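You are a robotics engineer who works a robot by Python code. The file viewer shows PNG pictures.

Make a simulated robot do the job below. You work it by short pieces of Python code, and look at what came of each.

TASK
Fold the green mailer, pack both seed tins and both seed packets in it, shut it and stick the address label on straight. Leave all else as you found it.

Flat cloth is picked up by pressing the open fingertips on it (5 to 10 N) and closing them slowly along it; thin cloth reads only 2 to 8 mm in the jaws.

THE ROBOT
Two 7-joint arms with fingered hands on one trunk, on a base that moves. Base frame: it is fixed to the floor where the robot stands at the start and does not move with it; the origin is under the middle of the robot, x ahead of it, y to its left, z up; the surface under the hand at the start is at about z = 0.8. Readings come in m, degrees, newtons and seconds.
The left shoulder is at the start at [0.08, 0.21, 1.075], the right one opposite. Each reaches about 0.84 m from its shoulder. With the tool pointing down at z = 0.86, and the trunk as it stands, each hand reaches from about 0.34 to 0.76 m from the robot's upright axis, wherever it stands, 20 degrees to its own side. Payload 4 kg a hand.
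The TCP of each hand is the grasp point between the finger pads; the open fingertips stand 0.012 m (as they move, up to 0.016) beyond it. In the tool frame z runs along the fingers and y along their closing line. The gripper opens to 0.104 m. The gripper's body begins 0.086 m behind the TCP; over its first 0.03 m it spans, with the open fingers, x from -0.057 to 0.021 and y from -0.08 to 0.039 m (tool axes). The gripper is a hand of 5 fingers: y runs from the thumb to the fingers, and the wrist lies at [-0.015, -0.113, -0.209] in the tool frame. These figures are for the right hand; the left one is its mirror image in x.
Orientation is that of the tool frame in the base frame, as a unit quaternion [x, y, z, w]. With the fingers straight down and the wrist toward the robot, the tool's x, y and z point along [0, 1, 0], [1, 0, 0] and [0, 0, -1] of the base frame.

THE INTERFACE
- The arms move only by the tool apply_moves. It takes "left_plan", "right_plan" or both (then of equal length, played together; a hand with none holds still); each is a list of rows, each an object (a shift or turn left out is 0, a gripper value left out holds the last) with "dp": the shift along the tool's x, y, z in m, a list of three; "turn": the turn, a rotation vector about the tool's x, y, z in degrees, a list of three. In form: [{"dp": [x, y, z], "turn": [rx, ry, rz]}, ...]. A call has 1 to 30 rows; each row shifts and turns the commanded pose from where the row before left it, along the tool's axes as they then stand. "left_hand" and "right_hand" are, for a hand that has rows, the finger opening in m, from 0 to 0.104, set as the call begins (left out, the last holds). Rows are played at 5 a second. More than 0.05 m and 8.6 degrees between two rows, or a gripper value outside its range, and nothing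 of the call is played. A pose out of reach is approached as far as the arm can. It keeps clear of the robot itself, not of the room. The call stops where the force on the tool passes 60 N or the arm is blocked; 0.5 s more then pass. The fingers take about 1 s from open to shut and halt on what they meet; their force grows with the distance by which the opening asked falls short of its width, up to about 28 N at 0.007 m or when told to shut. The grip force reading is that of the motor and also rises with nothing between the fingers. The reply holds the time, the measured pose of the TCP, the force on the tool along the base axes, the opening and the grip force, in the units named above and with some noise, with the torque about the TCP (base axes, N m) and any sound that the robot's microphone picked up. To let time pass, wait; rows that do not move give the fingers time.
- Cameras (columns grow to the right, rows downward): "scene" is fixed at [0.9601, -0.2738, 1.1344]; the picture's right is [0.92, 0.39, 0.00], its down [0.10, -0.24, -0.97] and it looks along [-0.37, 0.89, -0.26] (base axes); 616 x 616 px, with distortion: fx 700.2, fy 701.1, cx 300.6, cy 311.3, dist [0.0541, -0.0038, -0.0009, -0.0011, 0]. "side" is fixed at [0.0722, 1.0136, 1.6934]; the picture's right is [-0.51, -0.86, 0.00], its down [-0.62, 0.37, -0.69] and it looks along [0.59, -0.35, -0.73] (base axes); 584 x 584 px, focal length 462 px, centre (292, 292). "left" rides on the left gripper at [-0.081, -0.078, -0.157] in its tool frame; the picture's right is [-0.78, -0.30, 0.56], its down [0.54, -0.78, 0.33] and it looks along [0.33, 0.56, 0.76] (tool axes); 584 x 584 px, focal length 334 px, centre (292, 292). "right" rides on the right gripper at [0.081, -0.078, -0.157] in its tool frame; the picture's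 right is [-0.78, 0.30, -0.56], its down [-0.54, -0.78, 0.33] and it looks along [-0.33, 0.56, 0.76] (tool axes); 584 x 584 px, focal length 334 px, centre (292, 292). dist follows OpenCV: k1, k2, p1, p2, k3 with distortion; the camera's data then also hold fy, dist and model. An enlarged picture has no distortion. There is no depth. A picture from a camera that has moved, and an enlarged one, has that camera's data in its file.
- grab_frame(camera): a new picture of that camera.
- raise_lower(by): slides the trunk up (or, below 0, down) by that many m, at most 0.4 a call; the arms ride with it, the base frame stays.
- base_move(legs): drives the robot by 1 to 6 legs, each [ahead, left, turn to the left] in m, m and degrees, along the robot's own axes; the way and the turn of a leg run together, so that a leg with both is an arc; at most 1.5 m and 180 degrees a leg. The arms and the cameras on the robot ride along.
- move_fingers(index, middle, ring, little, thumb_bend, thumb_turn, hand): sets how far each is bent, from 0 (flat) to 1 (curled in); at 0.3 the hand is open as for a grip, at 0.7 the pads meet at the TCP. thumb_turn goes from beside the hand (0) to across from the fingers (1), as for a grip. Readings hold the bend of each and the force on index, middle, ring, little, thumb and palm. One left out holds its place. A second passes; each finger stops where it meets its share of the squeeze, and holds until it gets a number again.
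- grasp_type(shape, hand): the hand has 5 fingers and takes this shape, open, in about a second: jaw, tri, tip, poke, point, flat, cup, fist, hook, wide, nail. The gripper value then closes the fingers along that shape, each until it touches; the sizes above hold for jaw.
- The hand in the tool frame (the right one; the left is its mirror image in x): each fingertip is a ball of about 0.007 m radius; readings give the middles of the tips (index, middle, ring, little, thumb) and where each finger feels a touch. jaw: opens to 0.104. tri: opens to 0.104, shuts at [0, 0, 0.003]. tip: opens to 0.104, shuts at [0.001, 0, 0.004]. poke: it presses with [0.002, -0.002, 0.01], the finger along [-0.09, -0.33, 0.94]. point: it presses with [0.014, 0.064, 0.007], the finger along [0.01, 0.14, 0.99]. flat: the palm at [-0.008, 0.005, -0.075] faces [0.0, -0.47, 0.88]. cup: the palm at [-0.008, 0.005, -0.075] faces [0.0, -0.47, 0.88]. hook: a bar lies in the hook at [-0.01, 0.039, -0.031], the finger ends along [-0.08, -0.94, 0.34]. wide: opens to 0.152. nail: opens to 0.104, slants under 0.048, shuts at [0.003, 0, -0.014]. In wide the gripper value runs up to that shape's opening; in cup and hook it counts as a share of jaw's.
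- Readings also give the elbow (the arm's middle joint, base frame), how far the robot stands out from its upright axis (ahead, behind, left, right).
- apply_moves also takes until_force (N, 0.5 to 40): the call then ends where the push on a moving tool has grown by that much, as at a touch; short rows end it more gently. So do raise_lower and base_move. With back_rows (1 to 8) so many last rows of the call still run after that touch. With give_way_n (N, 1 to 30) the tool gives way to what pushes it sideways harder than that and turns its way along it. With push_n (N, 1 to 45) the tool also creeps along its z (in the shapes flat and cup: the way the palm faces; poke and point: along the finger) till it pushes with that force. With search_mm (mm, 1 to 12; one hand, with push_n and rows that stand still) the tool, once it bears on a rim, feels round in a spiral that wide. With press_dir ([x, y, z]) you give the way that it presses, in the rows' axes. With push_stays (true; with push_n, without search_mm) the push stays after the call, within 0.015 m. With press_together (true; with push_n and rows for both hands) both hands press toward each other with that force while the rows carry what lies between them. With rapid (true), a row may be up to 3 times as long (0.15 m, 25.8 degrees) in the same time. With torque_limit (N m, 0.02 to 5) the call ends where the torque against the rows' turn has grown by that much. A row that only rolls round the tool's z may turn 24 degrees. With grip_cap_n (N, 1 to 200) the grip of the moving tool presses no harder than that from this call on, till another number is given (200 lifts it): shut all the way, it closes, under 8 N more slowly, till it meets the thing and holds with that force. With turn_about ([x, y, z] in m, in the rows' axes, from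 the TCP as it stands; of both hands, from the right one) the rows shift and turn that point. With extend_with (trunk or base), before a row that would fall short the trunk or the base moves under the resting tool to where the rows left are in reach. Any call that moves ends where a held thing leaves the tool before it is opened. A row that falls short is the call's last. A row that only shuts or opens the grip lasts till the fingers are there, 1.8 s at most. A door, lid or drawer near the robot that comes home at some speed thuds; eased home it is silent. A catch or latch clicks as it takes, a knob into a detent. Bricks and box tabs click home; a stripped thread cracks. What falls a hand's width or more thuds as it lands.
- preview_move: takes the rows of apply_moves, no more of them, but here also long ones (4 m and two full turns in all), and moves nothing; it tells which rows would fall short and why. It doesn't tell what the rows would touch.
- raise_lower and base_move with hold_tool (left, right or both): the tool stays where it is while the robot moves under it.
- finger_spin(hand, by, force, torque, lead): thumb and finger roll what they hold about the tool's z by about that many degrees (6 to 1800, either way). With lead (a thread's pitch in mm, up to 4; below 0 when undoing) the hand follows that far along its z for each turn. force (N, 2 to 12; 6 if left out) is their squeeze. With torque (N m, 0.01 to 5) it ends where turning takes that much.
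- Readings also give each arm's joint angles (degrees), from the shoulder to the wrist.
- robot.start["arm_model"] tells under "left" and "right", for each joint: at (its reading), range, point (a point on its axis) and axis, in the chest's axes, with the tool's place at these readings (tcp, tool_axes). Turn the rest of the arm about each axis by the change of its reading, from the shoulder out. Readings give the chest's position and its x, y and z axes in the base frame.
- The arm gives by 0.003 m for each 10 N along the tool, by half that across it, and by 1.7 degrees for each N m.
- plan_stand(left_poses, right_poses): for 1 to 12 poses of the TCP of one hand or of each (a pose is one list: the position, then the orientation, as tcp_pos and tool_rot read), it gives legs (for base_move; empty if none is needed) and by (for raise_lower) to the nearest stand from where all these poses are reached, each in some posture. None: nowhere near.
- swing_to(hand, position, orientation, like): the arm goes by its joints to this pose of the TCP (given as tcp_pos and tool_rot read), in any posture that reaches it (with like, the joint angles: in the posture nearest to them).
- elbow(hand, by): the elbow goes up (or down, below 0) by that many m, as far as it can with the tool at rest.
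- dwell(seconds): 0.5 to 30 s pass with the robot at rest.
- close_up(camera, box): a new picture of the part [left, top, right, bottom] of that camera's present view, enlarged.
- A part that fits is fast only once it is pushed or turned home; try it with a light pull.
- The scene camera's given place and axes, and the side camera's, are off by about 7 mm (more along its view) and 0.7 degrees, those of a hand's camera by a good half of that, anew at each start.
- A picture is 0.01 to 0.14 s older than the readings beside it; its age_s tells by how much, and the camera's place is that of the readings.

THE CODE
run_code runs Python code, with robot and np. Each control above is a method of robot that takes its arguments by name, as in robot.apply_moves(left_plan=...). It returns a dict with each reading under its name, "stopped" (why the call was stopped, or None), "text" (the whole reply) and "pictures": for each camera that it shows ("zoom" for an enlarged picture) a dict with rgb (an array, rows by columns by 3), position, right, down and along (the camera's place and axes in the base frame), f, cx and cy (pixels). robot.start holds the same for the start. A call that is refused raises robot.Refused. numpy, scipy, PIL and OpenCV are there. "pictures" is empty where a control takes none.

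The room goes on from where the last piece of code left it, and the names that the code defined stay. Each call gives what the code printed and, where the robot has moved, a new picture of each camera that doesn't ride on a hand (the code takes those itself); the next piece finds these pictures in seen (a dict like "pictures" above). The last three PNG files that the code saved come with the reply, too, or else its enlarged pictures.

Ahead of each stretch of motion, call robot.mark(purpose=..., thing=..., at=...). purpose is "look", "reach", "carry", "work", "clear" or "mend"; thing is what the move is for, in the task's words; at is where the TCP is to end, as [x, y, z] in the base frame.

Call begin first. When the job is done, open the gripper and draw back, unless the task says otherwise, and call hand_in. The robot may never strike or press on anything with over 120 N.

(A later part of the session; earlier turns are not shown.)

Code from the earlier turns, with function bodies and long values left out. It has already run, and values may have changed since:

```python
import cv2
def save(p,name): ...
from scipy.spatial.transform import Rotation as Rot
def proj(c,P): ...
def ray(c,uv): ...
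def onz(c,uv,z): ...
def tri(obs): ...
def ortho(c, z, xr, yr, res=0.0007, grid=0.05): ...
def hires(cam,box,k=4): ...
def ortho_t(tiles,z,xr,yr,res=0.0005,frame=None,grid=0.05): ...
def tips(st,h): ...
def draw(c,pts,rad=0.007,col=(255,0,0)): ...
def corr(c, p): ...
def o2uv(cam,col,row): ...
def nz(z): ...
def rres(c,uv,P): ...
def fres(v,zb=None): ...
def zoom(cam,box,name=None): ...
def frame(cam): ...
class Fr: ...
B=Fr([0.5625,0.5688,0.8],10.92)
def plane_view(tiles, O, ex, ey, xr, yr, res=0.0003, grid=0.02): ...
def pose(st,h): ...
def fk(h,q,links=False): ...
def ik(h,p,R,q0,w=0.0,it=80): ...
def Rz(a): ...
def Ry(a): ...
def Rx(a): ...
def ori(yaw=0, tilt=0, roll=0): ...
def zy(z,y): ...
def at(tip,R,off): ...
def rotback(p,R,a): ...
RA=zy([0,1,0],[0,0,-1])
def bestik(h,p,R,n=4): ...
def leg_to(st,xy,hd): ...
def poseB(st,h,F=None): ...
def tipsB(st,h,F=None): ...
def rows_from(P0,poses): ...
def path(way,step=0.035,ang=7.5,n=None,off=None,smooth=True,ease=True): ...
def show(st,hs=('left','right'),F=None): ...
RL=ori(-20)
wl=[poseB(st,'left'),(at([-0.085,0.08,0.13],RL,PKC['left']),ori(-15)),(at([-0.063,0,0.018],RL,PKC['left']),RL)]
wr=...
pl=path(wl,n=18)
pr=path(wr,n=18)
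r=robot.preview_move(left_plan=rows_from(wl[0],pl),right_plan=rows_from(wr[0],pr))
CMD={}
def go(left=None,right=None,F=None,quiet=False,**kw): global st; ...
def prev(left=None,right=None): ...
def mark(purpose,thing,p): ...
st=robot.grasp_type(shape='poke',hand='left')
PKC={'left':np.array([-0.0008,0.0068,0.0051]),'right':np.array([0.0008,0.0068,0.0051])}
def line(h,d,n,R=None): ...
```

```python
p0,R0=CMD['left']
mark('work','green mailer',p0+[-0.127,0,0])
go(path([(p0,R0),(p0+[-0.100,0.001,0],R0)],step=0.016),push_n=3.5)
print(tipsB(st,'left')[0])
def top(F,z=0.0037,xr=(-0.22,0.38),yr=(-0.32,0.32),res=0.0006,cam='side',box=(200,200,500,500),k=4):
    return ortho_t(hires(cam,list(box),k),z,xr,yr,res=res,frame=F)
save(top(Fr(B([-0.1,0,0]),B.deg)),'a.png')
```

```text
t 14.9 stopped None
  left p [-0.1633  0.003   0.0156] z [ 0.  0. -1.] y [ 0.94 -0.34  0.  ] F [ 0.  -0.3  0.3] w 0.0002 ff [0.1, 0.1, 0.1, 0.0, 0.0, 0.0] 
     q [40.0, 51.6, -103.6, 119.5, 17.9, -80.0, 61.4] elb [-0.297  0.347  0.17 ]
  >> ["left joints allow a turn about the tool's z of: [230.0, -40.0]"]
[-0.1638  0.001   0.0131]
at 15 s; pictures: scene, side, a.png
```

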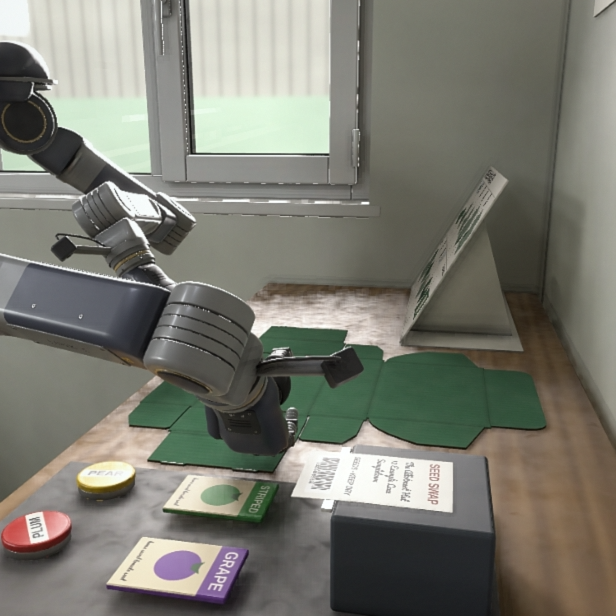

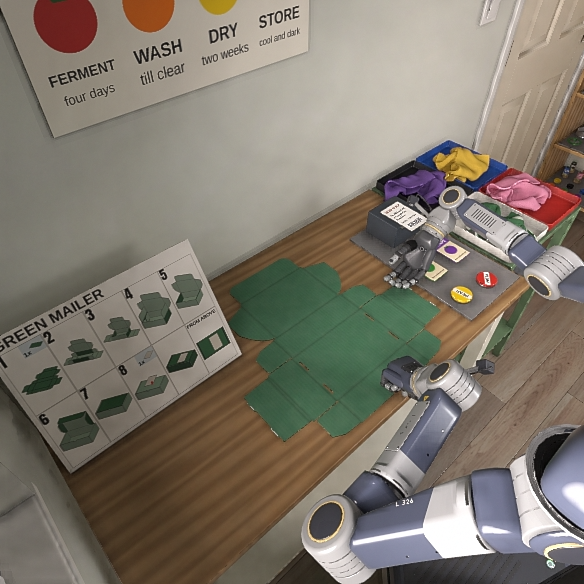

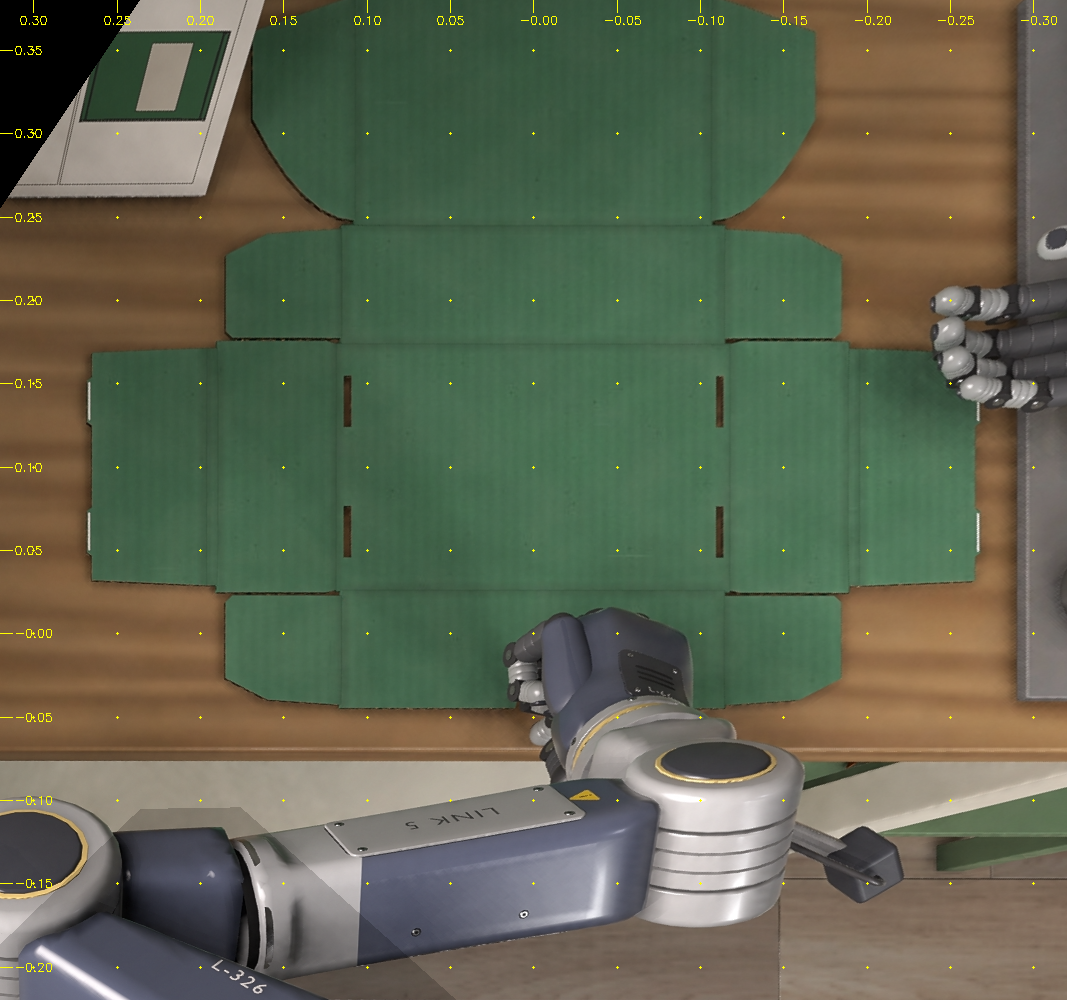

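```python
def zoom_at(cam,P,half,name=None):
    c=frame(cam); uv=proj(c,B(P)); W=c['rgb'].shape[1]
    x=int(np.clip(uv[0]-half,0,W-2*half)); y=int(np.clip(uv[1]-half,0,W-2*half))
    return zoom(cam,[x,y,x+2*half,y+2*half],name)
def sheet(ims,name,cols=2,s=584):
    ims=[cv2.resize(np.ascontiguousarray(i['rgb'] if isinstance(i,dict) else i).astype(np.uint8),(s,s)) for i in ims]
    while len(ims)%cols: ims.append(np.zeros_like(ims[0]))
    save(np.vstack([np.hstack(ims[i:i+cols]) for i in range(0,len(ims),cols)]),name)
t=tipsB(st,'left')[0]
sheet([zoom_at('scene',t+[0,0,0.02],50),zoom_at('left',t,50),zoom_at('side',t+[0,0,0.03],40),zoom_at('side',tipsB(st,'right')[0]+[0,-0.03,0.03],45)],'a.png')
print(st['text'])
```

```text
time: 14.9
left_tcp_pos: [0.4016, 0.5408, 0.8156]
left_tool_rot: [0.76, 0.649, 0.0, 0.0]
left_contact_force: [0.1, -0.3, 0.3]
left_wrist_torque: [0.01, -0.03, -0.01]
left_width: 0.0002
left_gripper_force: 0.1
left_shape: poke
left_bend: [0.71, 0.93, 0.95, 0.96, 1.0, 1.0]
left_finger forces: [0.1, 0.1, 0.1, 0.0, 0.0, 0.0]
left_fingertips: [[-0.002, 0.0002, 0.0025], [0.0091, -0.0034, -0.047], [0.0253, -0.0069, -0.0555], [0.0371, -0.0079, -0.0612], [-0.0063, -0.0038, -0.0408]]
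left_joint angles: [40.0, 51.6, -103.6, 119.5, 17.9, -80.0, 61.4]
left_elbow: [0.2053, 0.8532, 0.9697]
right_tcp_pos: [0.6733, 0.3693, 0.8761]
right_tool_rot: [0.704, 0.068, -0.069, -0.703]
right_contact_force: [0.4, -0.3, 0.1]
right_wrist_torque: [-0.01, 0.0, -0.02]
right_width: 0.0504
right_gripper_force: 0.1
right_shape: jaw
right_bend: [0.51, 0.5, 0.51, 0.51, 0.5, 1.0]
right_finger forces: [0.0, 0.1, 0.0, 0.1, 0.1, 0.1]
right_fingertips: [[0.0056, 0.0319, 0.0043], [-0.0106, 0.0331, 0.0041], [-0.0269, 0.0337, 0.0004], [-0.0425, 0.0341, -0.0126], [0.0001, -0.0325, 0.0031]]
right_joint angles: [27.1, 62.1, -30.5, 27.0, 78.4, -98.2, 78.4]
right_elbow: [0.3965, 0.1634, 0.9945]
left joints allow a turn about the tool's z of: [230.0, -40.0]
trunk travel left (down, up): [-0.526, 0.314]
robot x, y, heading: [0.0312, 0.4321, 11.2]
stands out: [0.643, 0.27, 0.445, 0.452]
chest position: [0.0356, 0.4349, 1.1506]
chest axes: [[0.9809, 0.1945, -0.0029], [-0.1945, 0.9809, 0.0004], [0.0029, 0.0001, 1.0]]
at 15 s; pictures: a.png
```

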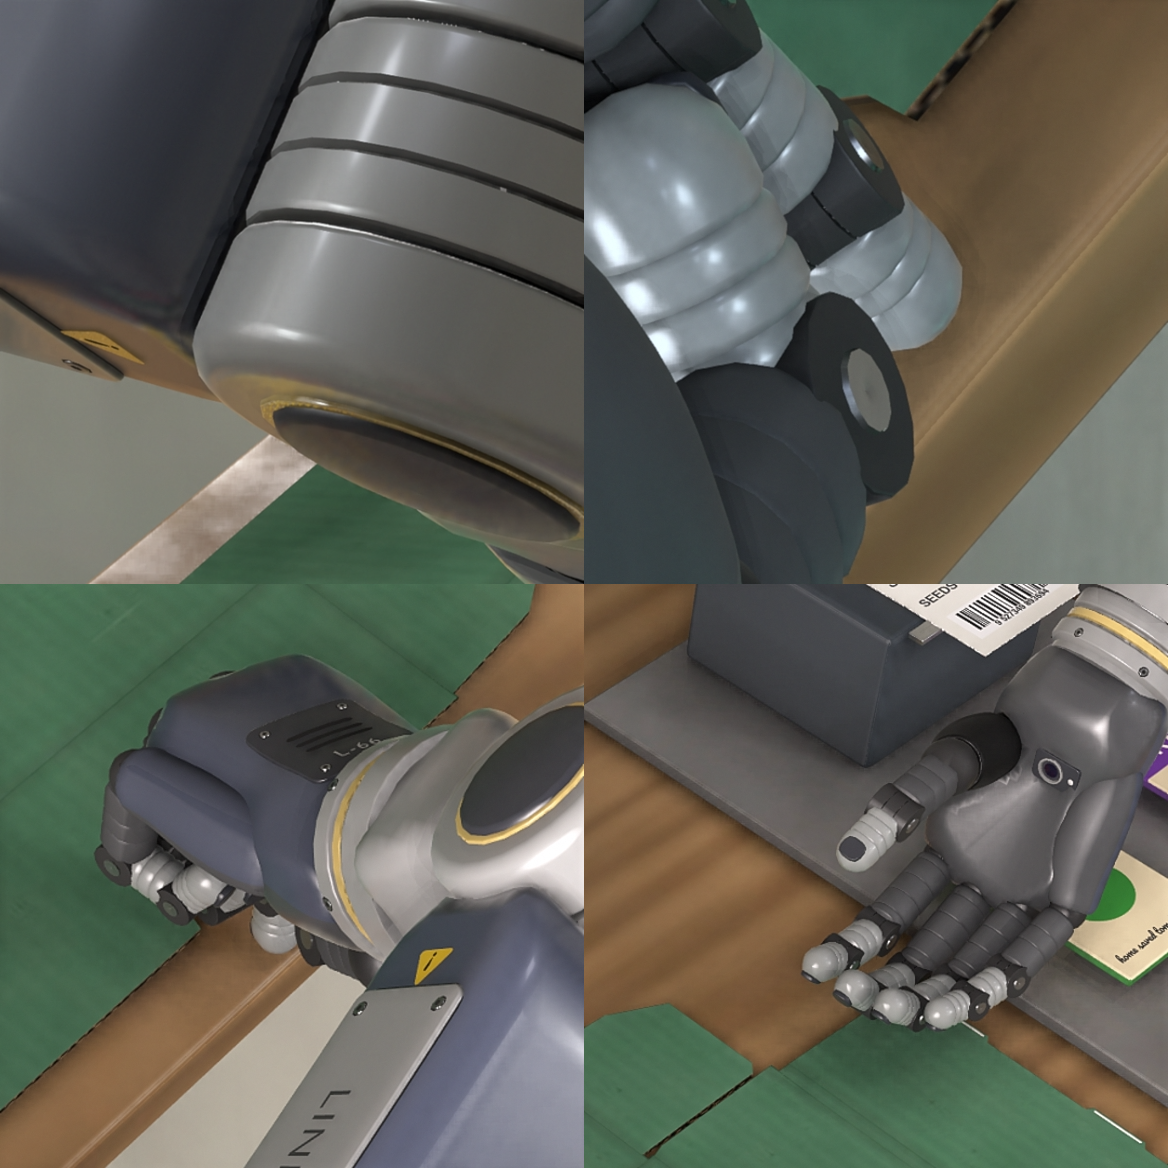

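```python
PKC={'left':np.array([-0.002,0.0002,0.0025]),'right':np.array([0.002,0.0002,0.0025])}
def sync(h,R=None):
    p,S=poseB(st,h); CMD[h]=(p,CMD[h][1] if R is None else R)
CMD['left']=(poseB(st,'left')[0],RL); sync('right')
RING=np.array(st['right_fingertips'][2])
RR=Ry(-12)@Rx(-60)@RA
print(RR, (np.array(st['right_fingertips'])@RR.T))
wl=[CMD['left'],(CMD['left'][0]+[0.04,0.04,0.03],RL),(at([0.07,0.21,0.04],RL,PKC['left']),RL),(at([0.086,0.228,0.018],RL,PKC['left']),RL)]
wr=[CMD['right'],(at([0.086,-0.228,0.018],RR,RING),RR)]
pl=path(wl,n=11);pr=path(wr,n=11,off=RING)
if prev(pl,pr):
    mark('mend','green mailer',pl[-1][0])
    go(pl,pr); print(tipsB(st,'left')[0],tipsB(st,'right'))
```

```text
[[ 0.9781  0.104   0.1801]
 [ 0.     -0.866   0.5   ]
 [ 0.2079 -0.4891 -0.8471]] [[ 0.0096 -0.0255 -0.0181]
 [-0.0062 -0.0266 -0.0219]
 [-0.0227 -0.029  -0.0224]
 [-0.0403 -0.0358 -0.0148]
 [-0.0027  0.0297  0.0133]]
every row is in reach
t 18.2 stopped None
  left p [0.0871 0.2292 0.0206] z [ 0.  0. -1.] y [ 0.94 -0.34  0.  ] F [ 0.2  0.5 -0.3] w 0.0002 ff [0.0, 0.1, 0.1, 0.0, 0.1, 0.0] 
     q [47.2, 68.6, -84.0, 67.2, 68.5, -49.9, -1.0] elb [-0.292  0.397  0.24 ]
  right p [ 0.1074 -0.1997  0.0382] z [ 0.18  0.5  -0.85] y [ 0.11 -0.87 -0.49] F [ 0.1 -0.2 -0.3] w 0.0504 ff [0.0, 0.0, 0.0, 0.0, 0.1, 0.0] 
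     q [19.7, 64.3, -57.1, 55.3, 38.5, -90.8, 114.6] elb [-0.221 -0.344  0.213]
  >> ["left joints allow a turn about the tool's z of: [60.0, -130.0]", "right joints allow a turn about the tool's z of: [40.0, -90.0]"]
[0.0866 0.2273 0.0181] [[ 0.1171 -0.2252  0.0202]
 [ 0.1013 -0.2263  0.0164]
 [ 0.0848 -0.2288  0.0158]
 [ 0.0672 -0.2356  0.0234]
 [ 0.1046 -0.1699  0.0514]]
at 18 s; pictures: scene, side
```

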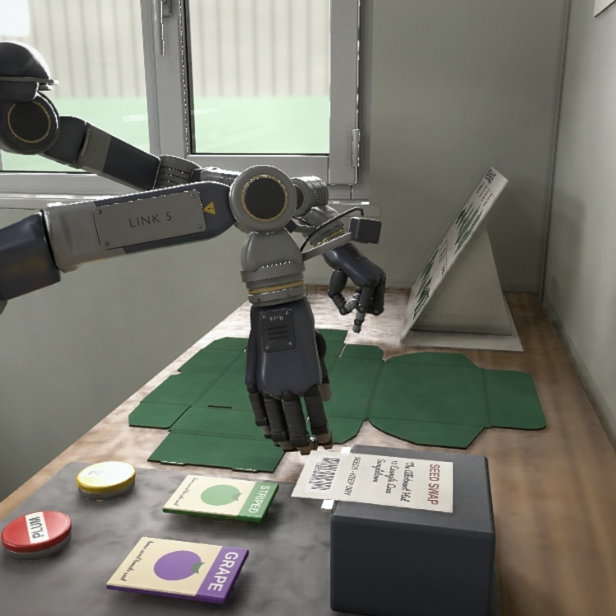

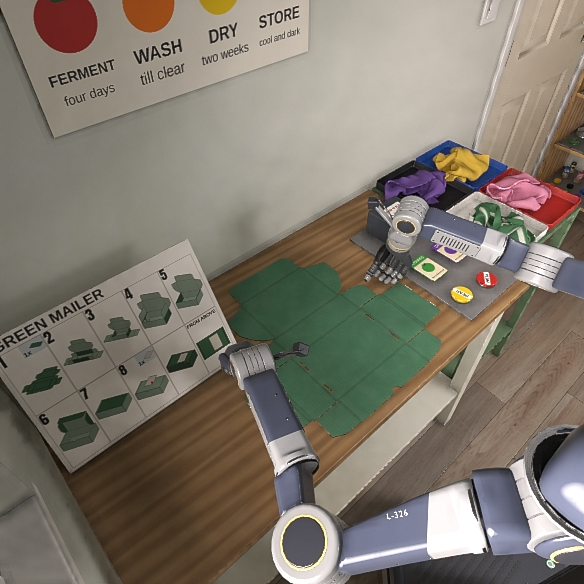

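```python
def tipgo(h,i,target):
    return CMD[h][0]+(np.array(target)-tipsB(st,h)[i])
L1=tipgo('left',0,[0.083,0.228,0.0078]); R1=tipgo('right',2,[0.083,-0.228,0.0078])
def seq(h,pts): return [(np.array(p,float),CMD[h][1]) for p in pts]
dl=[0,0.008,0.02,0.036,0.052,0.062]
mark('work','green mailer',L1+[-0.134,0,0])
go(seq('left',[(CMD['left'][0]+L1)/2]+[L1+[-d,0,0] for d in dl]),seq('right',[(CMD['right'][0]+R1)/2]+[R1+[-d,0,0] for d in dl]))
print(tipsB(st,'left')[0],tipsB(st,'right')[2])
save(top(Fr(B([-0.055,0,0]),B.deg)),'a.png')
```

```text
t 20.0 stopped None
  left p [0.0222 0.2284 0.0102] z [ 0. -0. -1.] y [ 0.94 -0.34  0.  ] F [1.3 0.4 3.2] w 0.0002 ff [3.7, 0.0, 0.0, 0.1, 0.0, 0.1] 
     q [59.4, 64.5, -89.3, 84.2, 60.6, -50.9, 6.3] elb [-0.347  0.424  0.22 ]
  right p [ 0.0443 -0.1987  0.0323] z [ 0.18  0.5  -0.85] y [ 0.11 -0.87 -0.49] F [ 0.2 -0.   0.5] w 0.0504 ff [0.0, 0.0, 0.6, 0.0, 0.0, 0.0] 
     q [28.3, 56.2, -60.6, 74.6, 35.7, -97.4, 120.3] elb [-0.258 -0.371  0.176]
  >> ["left joints allow a turn about the tool's z of: [110.0, -170.0]", "right joints allow a turn about the tool's z of: [100.0, -90.0]"]
[0.0219 0.2265 0.0077] [ 0.0216 -0.2275  0.0113]
at 20 s; pictures: scene, side, a.png
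```

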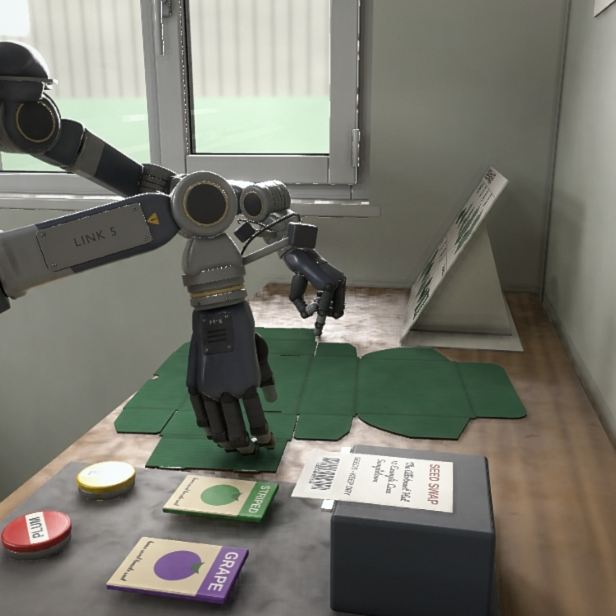

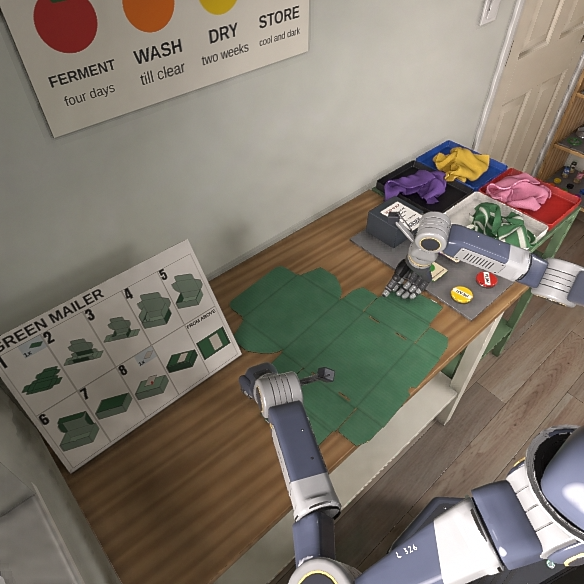

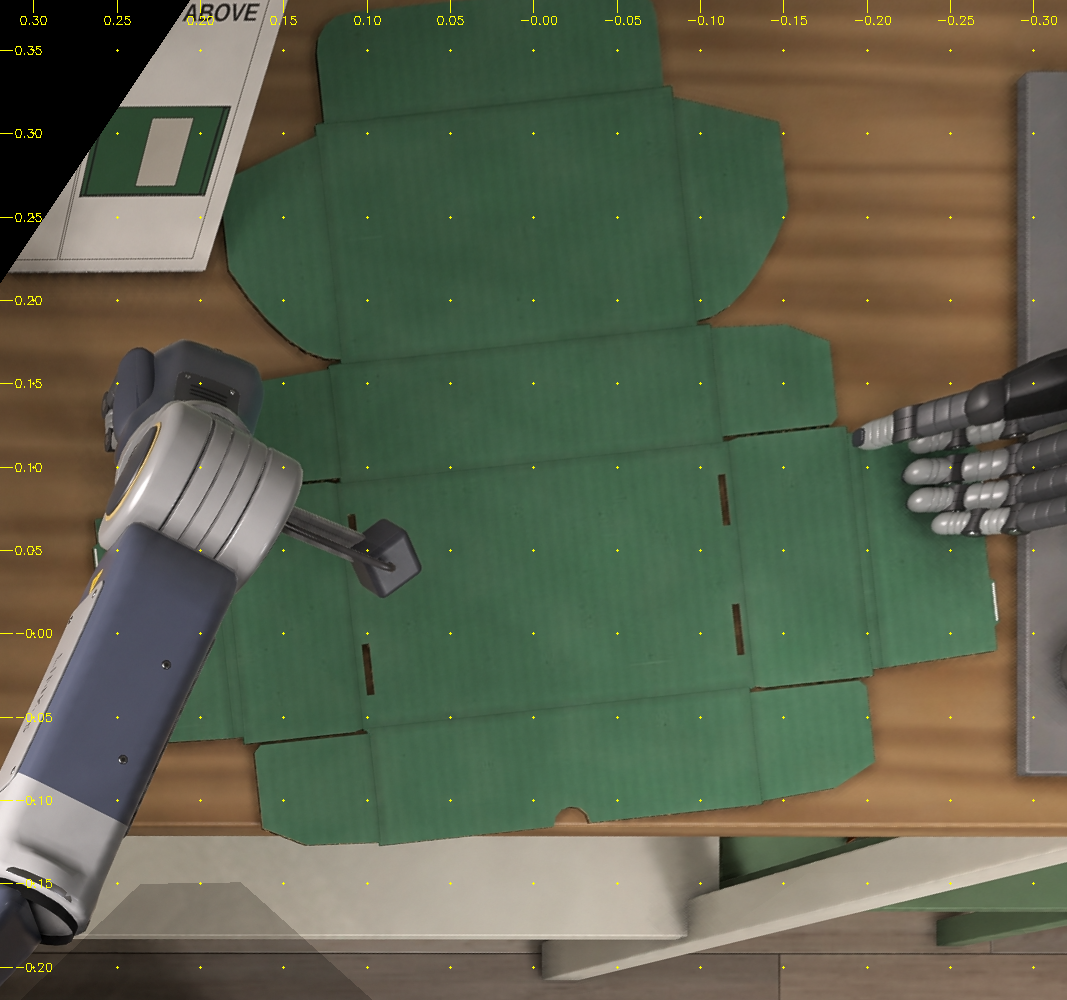

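```python
p,R=CMD['right']
tgt=tipgo('right',2,[0.083,-0.228,0.0078])+[0,0,0.0005]
mark('mend','green mailer',tgt+[-0.06,0,0])
go(right=path([(p,R),(p+[0.012,0,0.008],R),(tgt+[-0.004,0,0.011],R),(tgt,R)],step=0.02))
print(tipsB(st,'right')[:4])
sync('right'); p,R=CMD['right']
go(right=path([(p,R),(p+[-0.062,0,0],R)],step=0.012),push_n=2.5)
print(tipsB(st,'right')[:4],tipsB(st,'left')[0])
save(top(Fr(B([-0.055,0,0]),B.deg)),'a.png')
```

```text
t 21.5 stopped None
  right p [ 0.1074 -0.1979  0.0297] z [ 0.18  0.5  -0.85] y [ 0.11 -0.87 -0.49] F [0.1 0.2 0.4] w 0.0504 ff [0.0, 0.0, 0.1, 0.0, 0.0, 0.0] 
     q [19.4, 62.8, -56.4, 55.2, 37.1, -90.0, 114.3] elb [-0.223 -0.339  0.205]
  >> ["right joints allow a turn about the tool's z of: [40.0, -90.0]"]
[[ 0.117  -0.2234  0.0117]
 [ 0.1013 -0.2246  0.0079]
 [ 0.0847 -0.2268  0.0088]
 [ 0.0672 -0.2339  0.0149]]
t 23.4 stopped None
  right p [ 0.0455 -0.1973  0.0277] z [ 0.18  0.5  -0.85] y [ 0.11 -0.87 -0.48] F [ 2.9 -1.1  7. ] w 0.049 ff [0.0, 1.8, 5.5, 0.0, 0.1, 0.0] 
     q [27.0, 54.6, -58.5, 74.0, 33.2, -97.5, 119.3] elb [-0.26  -0.363  0.167]
  >> ["right joints allow a turn about the tool's z of: [100.0, -100.0]"]
[[ 0.0553 -0.2229  0.0098]
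 [ 0.0387 -0.2227  0.0069]
 [ 0.0225 -0.2244  0.0073]
 [ 0.0054 -0.2334  0.013 ]] [0.0191 0.2274 0.0064]
at 23 s; pictures: scene, side, a.png
```

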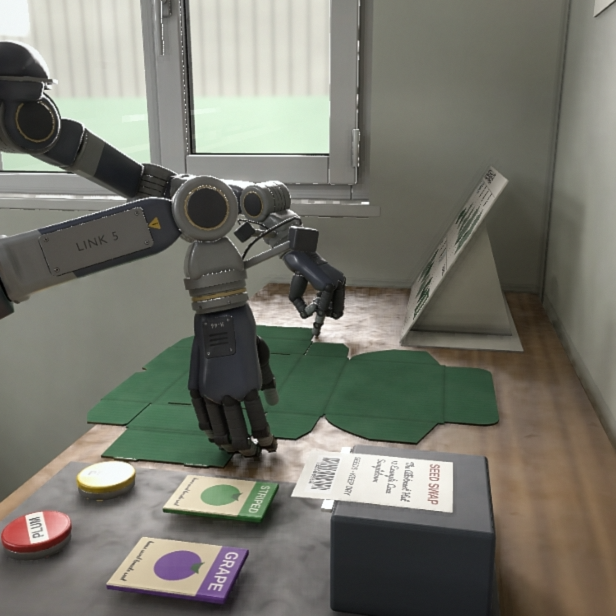

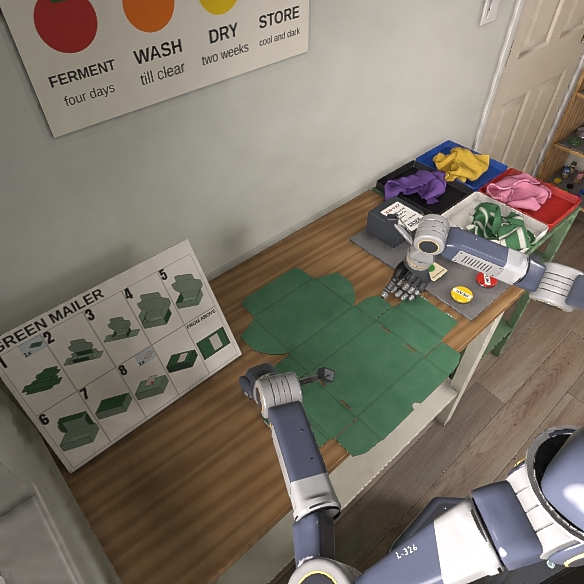

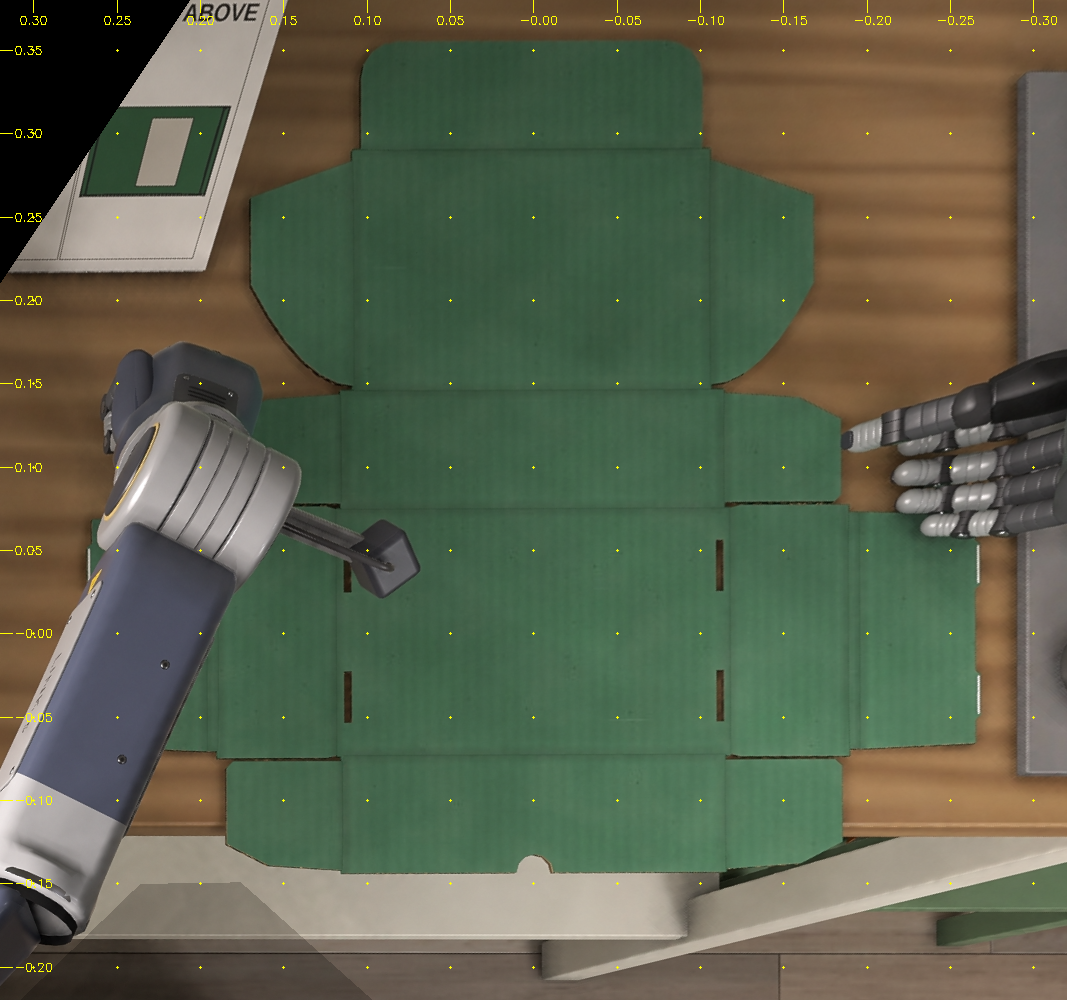

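```python
show(st); sync('left'); sync('right')
pL,RLc=CMD['left']; pR,RRc=CMD['right']
mark('work','green mailer',pL+[-0.072,0,0])
go(path([(pL,RLc),(pL+[-0.072,0,0],RLc)],n=7),path([(pR,RRc),(pR+[-0.0745,0,0.001],RRc)],n=7),push_n=2.5)
print(tipsB(st,'right')[2],tipsB(st,'left')[0])
save(top(Fr(B([-0.127,0,0]),B.deg),box=(220,220,540,540)),'a.png')
```

```text
t 23.4 stopped None
  left p [0.0204 0.2296 0.0098] z [-0. -0. -1.] y [ 0.94 -0.34  0.  ] F [-1.   0.4  3.3] w 0.0002 ff [3.5, 0.0, 0.0, 0.0, 0.0, 0.0] 
     q [59.3, 64.5, -89.3, 84.1, 60.9, -51.1, 6.1] elb [-0.347  0.424  0.22 ]
  right p [ 0.0455 -0.1973  0.0277] z [ 0.18  0.5  -0.85] y [ 0.11 -0.87 -0.48] F [ 2.9 -1.1  7. ] w 0.049 ff [0.0, 1.8, 5.5, 0.0, 0.1, 0.0] 
     q [27.0, 54.6, -58.5, 74.0, 33.2, -97.5, 119.3] elb [-0.26  -0.363  0.167]
  >> ["right joints allow a turn about the tool's z of: [100.0, -100.0]"]
t 25.3 stopped None
  left p [-0.0486  0.2286  0.0135] z [ 0.01 -0.   -1.  ] y [ 0.94 -0.34  0.01] F [ 1.6 -0.   3.6] w 0.0002 ff [4.4, 0.1, 0.0, 0.0, 0.0, 0.0] 
     q [72.8, 60.9, -94.3, 100.3, 54.5, -54.4, 10.0] elb [-0.413  0.435  0.207]
  right p [-0.0279 -0.1955  0.0297] z [ 0.18  0.5  -0.85] y [ 0.11 -0.87 -0.48] F [ 3.  -0.3  8.4] w 0.0494 ff [0.0, 0.0, 7.6, 0.0, 0.0, 0.0] 
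     q [35.5, 45.0, -61.7, 93.2, 28.5, -105.9, 122.2] elb [-0.309 -0.372  0.13 ]
  >> ["left joints allow a turn about the tool's z of: [170.0, -90.0]", "right joints allow a turn about the tool's z of: [60.0, -100.0]"]
[-0.0513 -0.2244  0.0083] [-0.0469  0.226   0.0106]
at 25 s; pictures: scene, side, a.png
```

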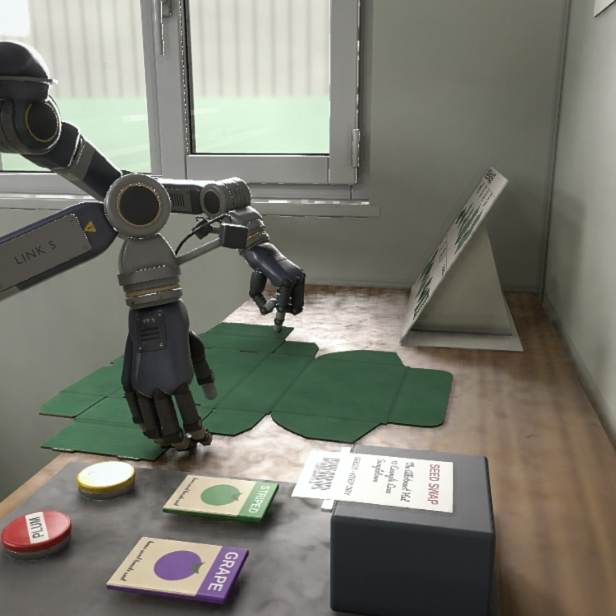

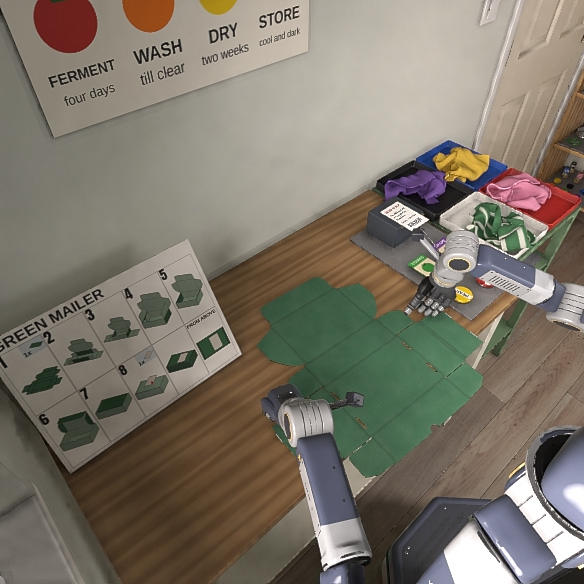

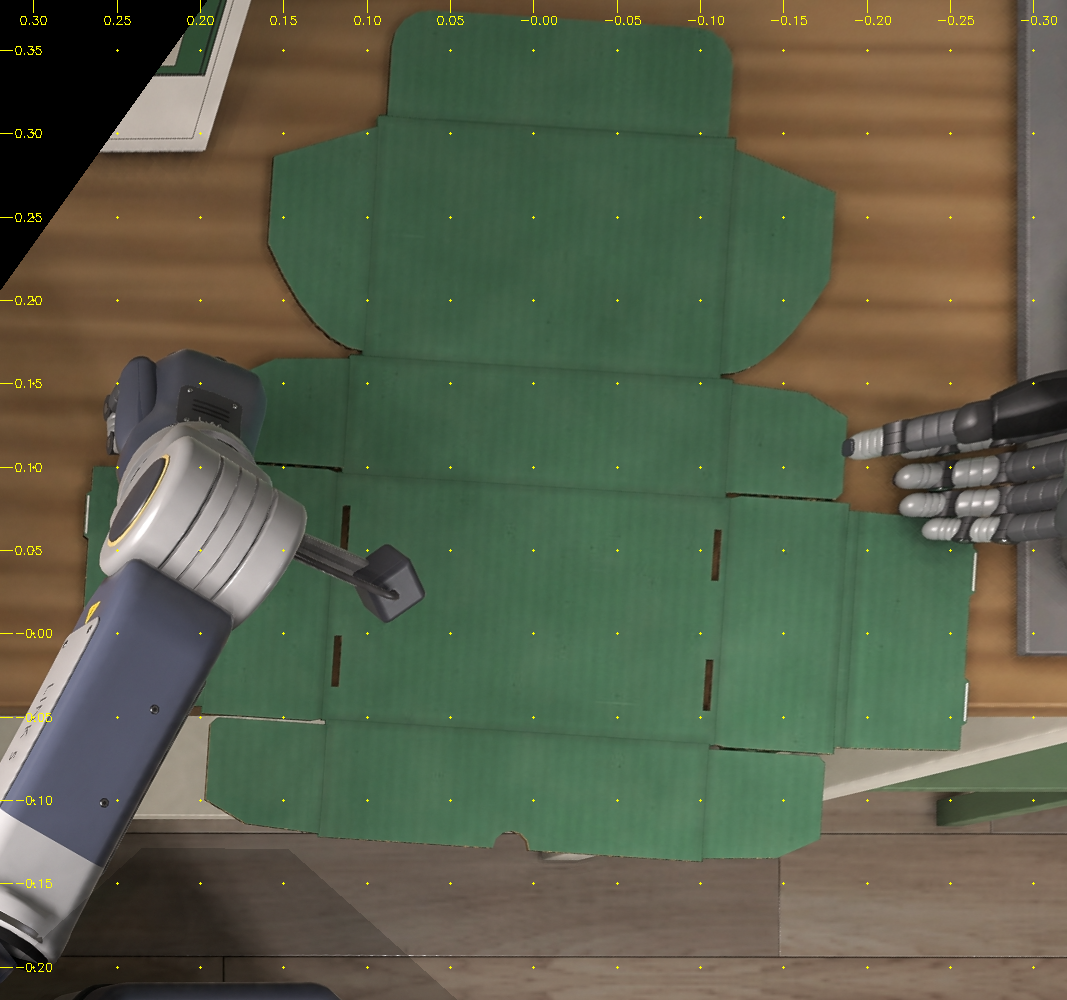

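```python
sync('left'); p,R=CMD['left']
tgt=tipgo('left',0,[-0.015,0.226,0.0074])+[0,0,-0.0012]
mark('mend','green mailer',tgt+[-0.037,0,0])
pp=path([(p,R),(p+[0.008,0,0.006],R),(tgt+[-0.003,0,0.011],R),(tgt,R)],step=0.015)
pp+=path([(tgt,R),(tgt+[-0.037,0,-0.0008],R)],step=0.009)
go(pp); print(tipsB(st,'left')[0])
save(top(Fr(B([-0.127,0,0]),B.deg),box=(220,220,540,540)),'a.png')
```

```text
t 27.8 stopped None
  left p [-0.0526  0.2288  0.0099] z [ 0.01 -0.   -1.  ] y [ 0.94 -0.34  0.01] F [ 2.  -0.2  6.3] w 0.0002 ff [6.5, 0.0, 0.0, 0.1, 0.0, 0.1] 
     q [73.7, 60.1, -94.9, 101.0, 53.5, -54.2, 10.0] elb [-0.413  0.436  0.205]
  >> ["left joints allow a turn about the tool's z of: [170.0, -90.0]"]
[-0.0527  0.227   0.0065]
at 28 s; pictures: scene, side, a.png
```

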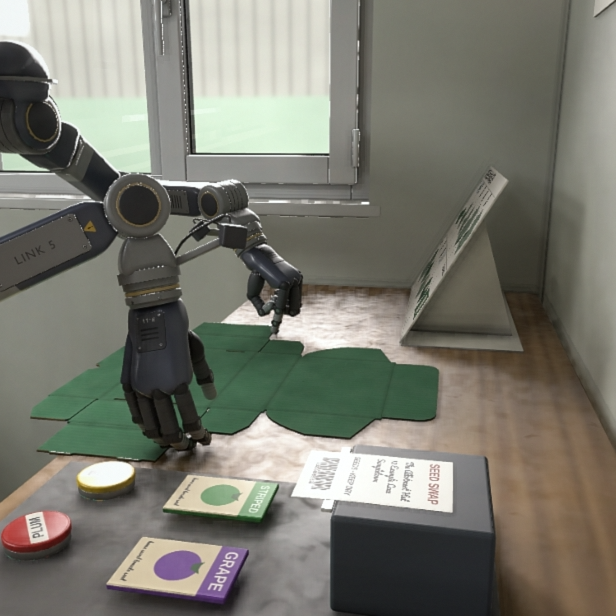

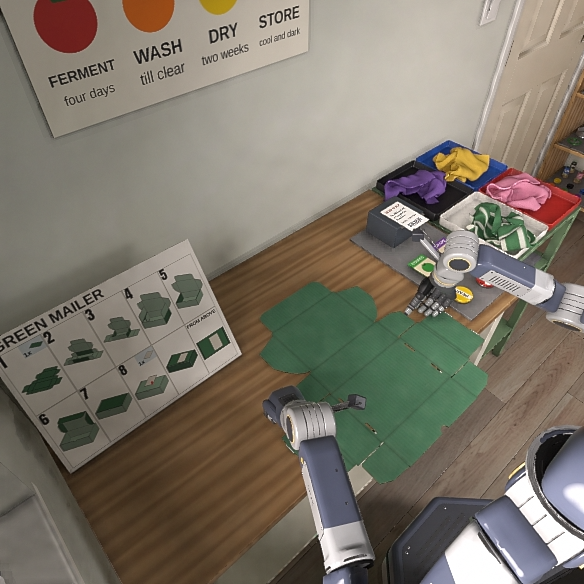

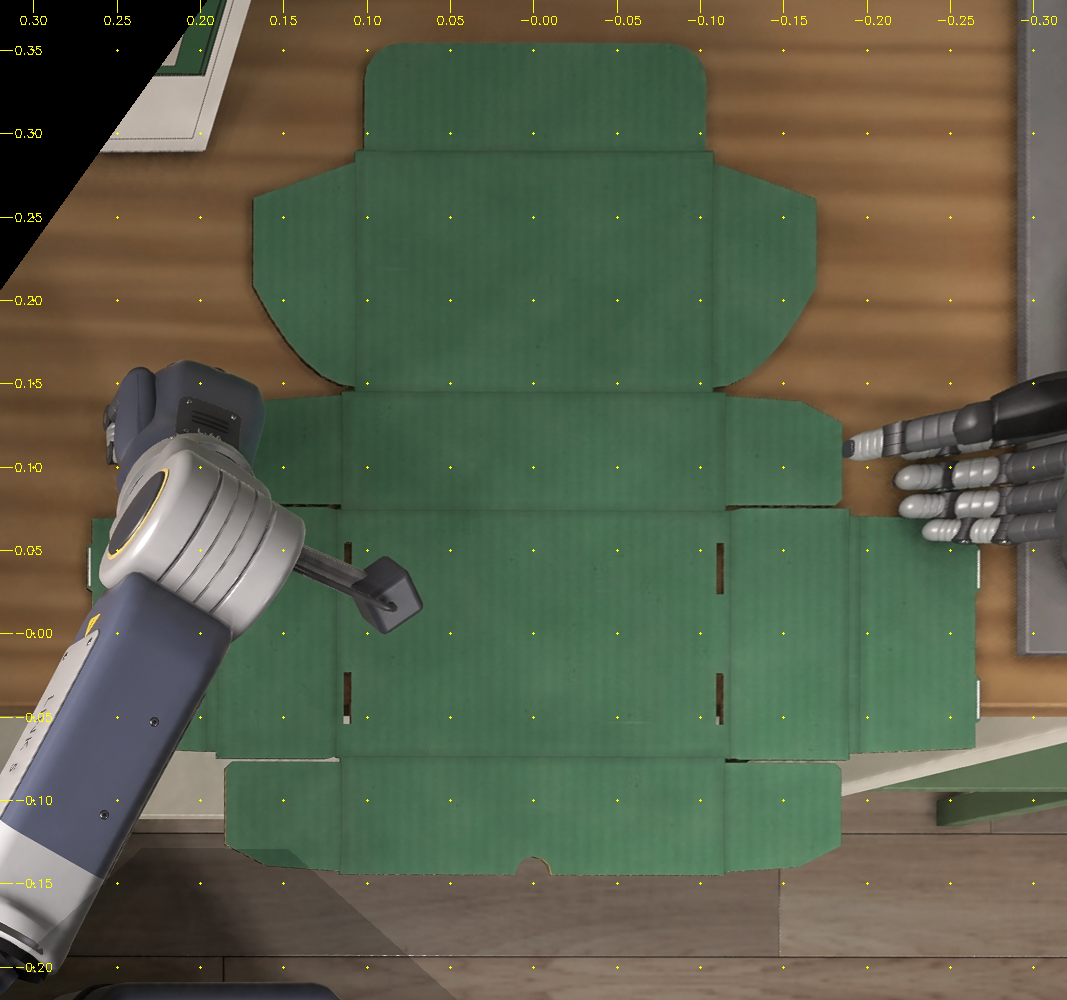

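```python
X=Fr([-0.1273,0,0],0.0)      # box frame inside the table frame
def XB(): return Fr(B(X.o),B.deg+X.deg)
sync('left');sync('right')
RL=ori(-30)
pL,R0=CMD['left']; pR,R1=CMD['right']
wl=[(pL,R0),(pL+[-0.005,-0.01,0.02],R0),(at(X([-0.055,0.03,0.035]),RL,PKC['left']),RL),(at(X([-0.064,0,0.016]),RL,PKC['left']),RL)]
RA=zy([0,1,0],[0,0,-1]); RA2=Ry(-8)@Rx(-8)@RA
wr=[(pR,R1),(pR+[0.012,-0.004,0.02],R1),(X([0.2,-0.205,0.06]),RA2)]
pl=path(wl,n=12);pr=path(wr,n=12)
if prev(pl,pr):
    mark('reach','green mailer',pl[-1][0])
    go(pl,pr,right_hand=0.06); print(X.inv(tipsB(st,'left')[0]),X.inv(tipsB(st,'right')))
```

```text
every row is in reach
t 30.7 stopped None
  left p [-0.1943 -0.0004  0.0175] z [-0.  0. -1.] y [ 0.87 -0.5  -0.  ] F [-0.7  0.4  0.3] w 0.0002 ff [0.0, 0.0, 0.1, 0.1, 0.0, 0.0] 
     q [48.0, 43.7, -105.2, 123.9, 17.4, -78.5, 45.3] elb [-0.343  0.35   0.137]
  right p [ 0.0741 -0.2068  0.059 ] z [ 0.02  0.99 -0.14] y [ 0.14 -0.14 -0.98] F [-2.  -2.1  7.6] w 0.0586 ff [0.0, 7.5, 0.1, 0.0, 0.0, 0.1] 
     q [29.2, 55.9, -32.8, 41.4, 72.3, -91.3, 80.6] elb [-0.262 -0.367  0.167]
  >> ["left joints allow a turn about the tool's z of: [230.0, -50.0]", "right joints allow a turn about the tool's z of: [20.0, -120.0]"]
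[-0.0677 -0.0038  0.0138] [[ 0.212  -0.2077  0.023 ]
 [ 0.1945 -0.2076  0.0234]
 [ 0.1795 -0.2105  0.0182]
 [ 0.1643 -0.2243  0.0158]
 [ 0.1968 -0.1988  0.0948]]
at 31 s; pictures: scene, side
```

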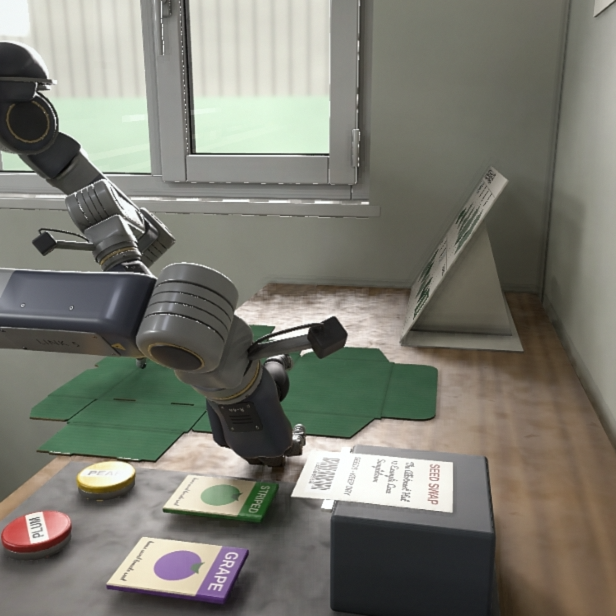

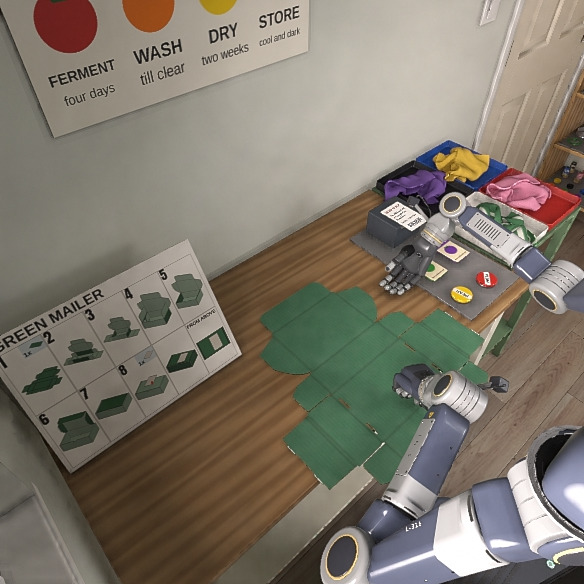

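```python
tgt=tipgo('left',0,X([-0.064,0,0.0035]))
mark('work','green mailer',tgt)
p,R=CMD['left']; mid=np.array([tgt[0],tgt[1],p[2]-0.002])
go([(mid,R)]+path([(mid,R),(tgt,R)],n=4),line('right',[0,0,0.005],5))
print(X.inv(tipsB(st,'left')[0]),X.inv(tipsB(st,'right')))
sheet([zoom('scene',[20,260,460,616+84-0][:2]+[460,616]) if False else zoom('scene',[150,260,460,570]),frame('right'),frame('left'),zoom('side',[250,240,510,500])],'a.png')
```

```text
t 32.2 stopped None
  left p [-0.188   0.0032  0.0091] z [-0. -0. -1.] y [ 0.87 -0.5   0.  ] F [-0.1 -0.6  6.4] w 0.0002 ff [5.5, 0.1, 0.1, 0.1, 0.0, 0.0] 
     q [50.4, 43.8, -107.3, 122.8, 16.9, -75.6, 44.6] elb [-0.349  0.357  0.139]
  right p [ 0.0726 -0.2054  0.0623] z [ 0.02  0.99 -0.13] y [ 0.14 -0.13 -0.98] F [0.3 1.  0.8] w 0.0613 ff [0.0, 2.1, 0.1, 0.0, 0.0, 0.0] 
     q [29.3, 55.7, -32.6, 42.1, 72.4, -91.6, 81.1] elb [-0.262 -0.367  0.167]
  >> ["left joints allow a turn about the tool's z of: [230.0, -50.0]", "right joints allow a turn about the tool's z of: [20.0, -120.0]"]
[-0.0642  0.0018  0.007 ] [[ 0.2106 -0.2061  0.0263]
 [ 0.1938 -0.2065  0.0217]
 [ 0.178  -0.2089  0.0214]
 [ 0.1628 -0.2227  0.019 ]
 [ 0.1954 -0.1976  0.0981]]
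at 32 s; pictures: scene, side, a.png
```

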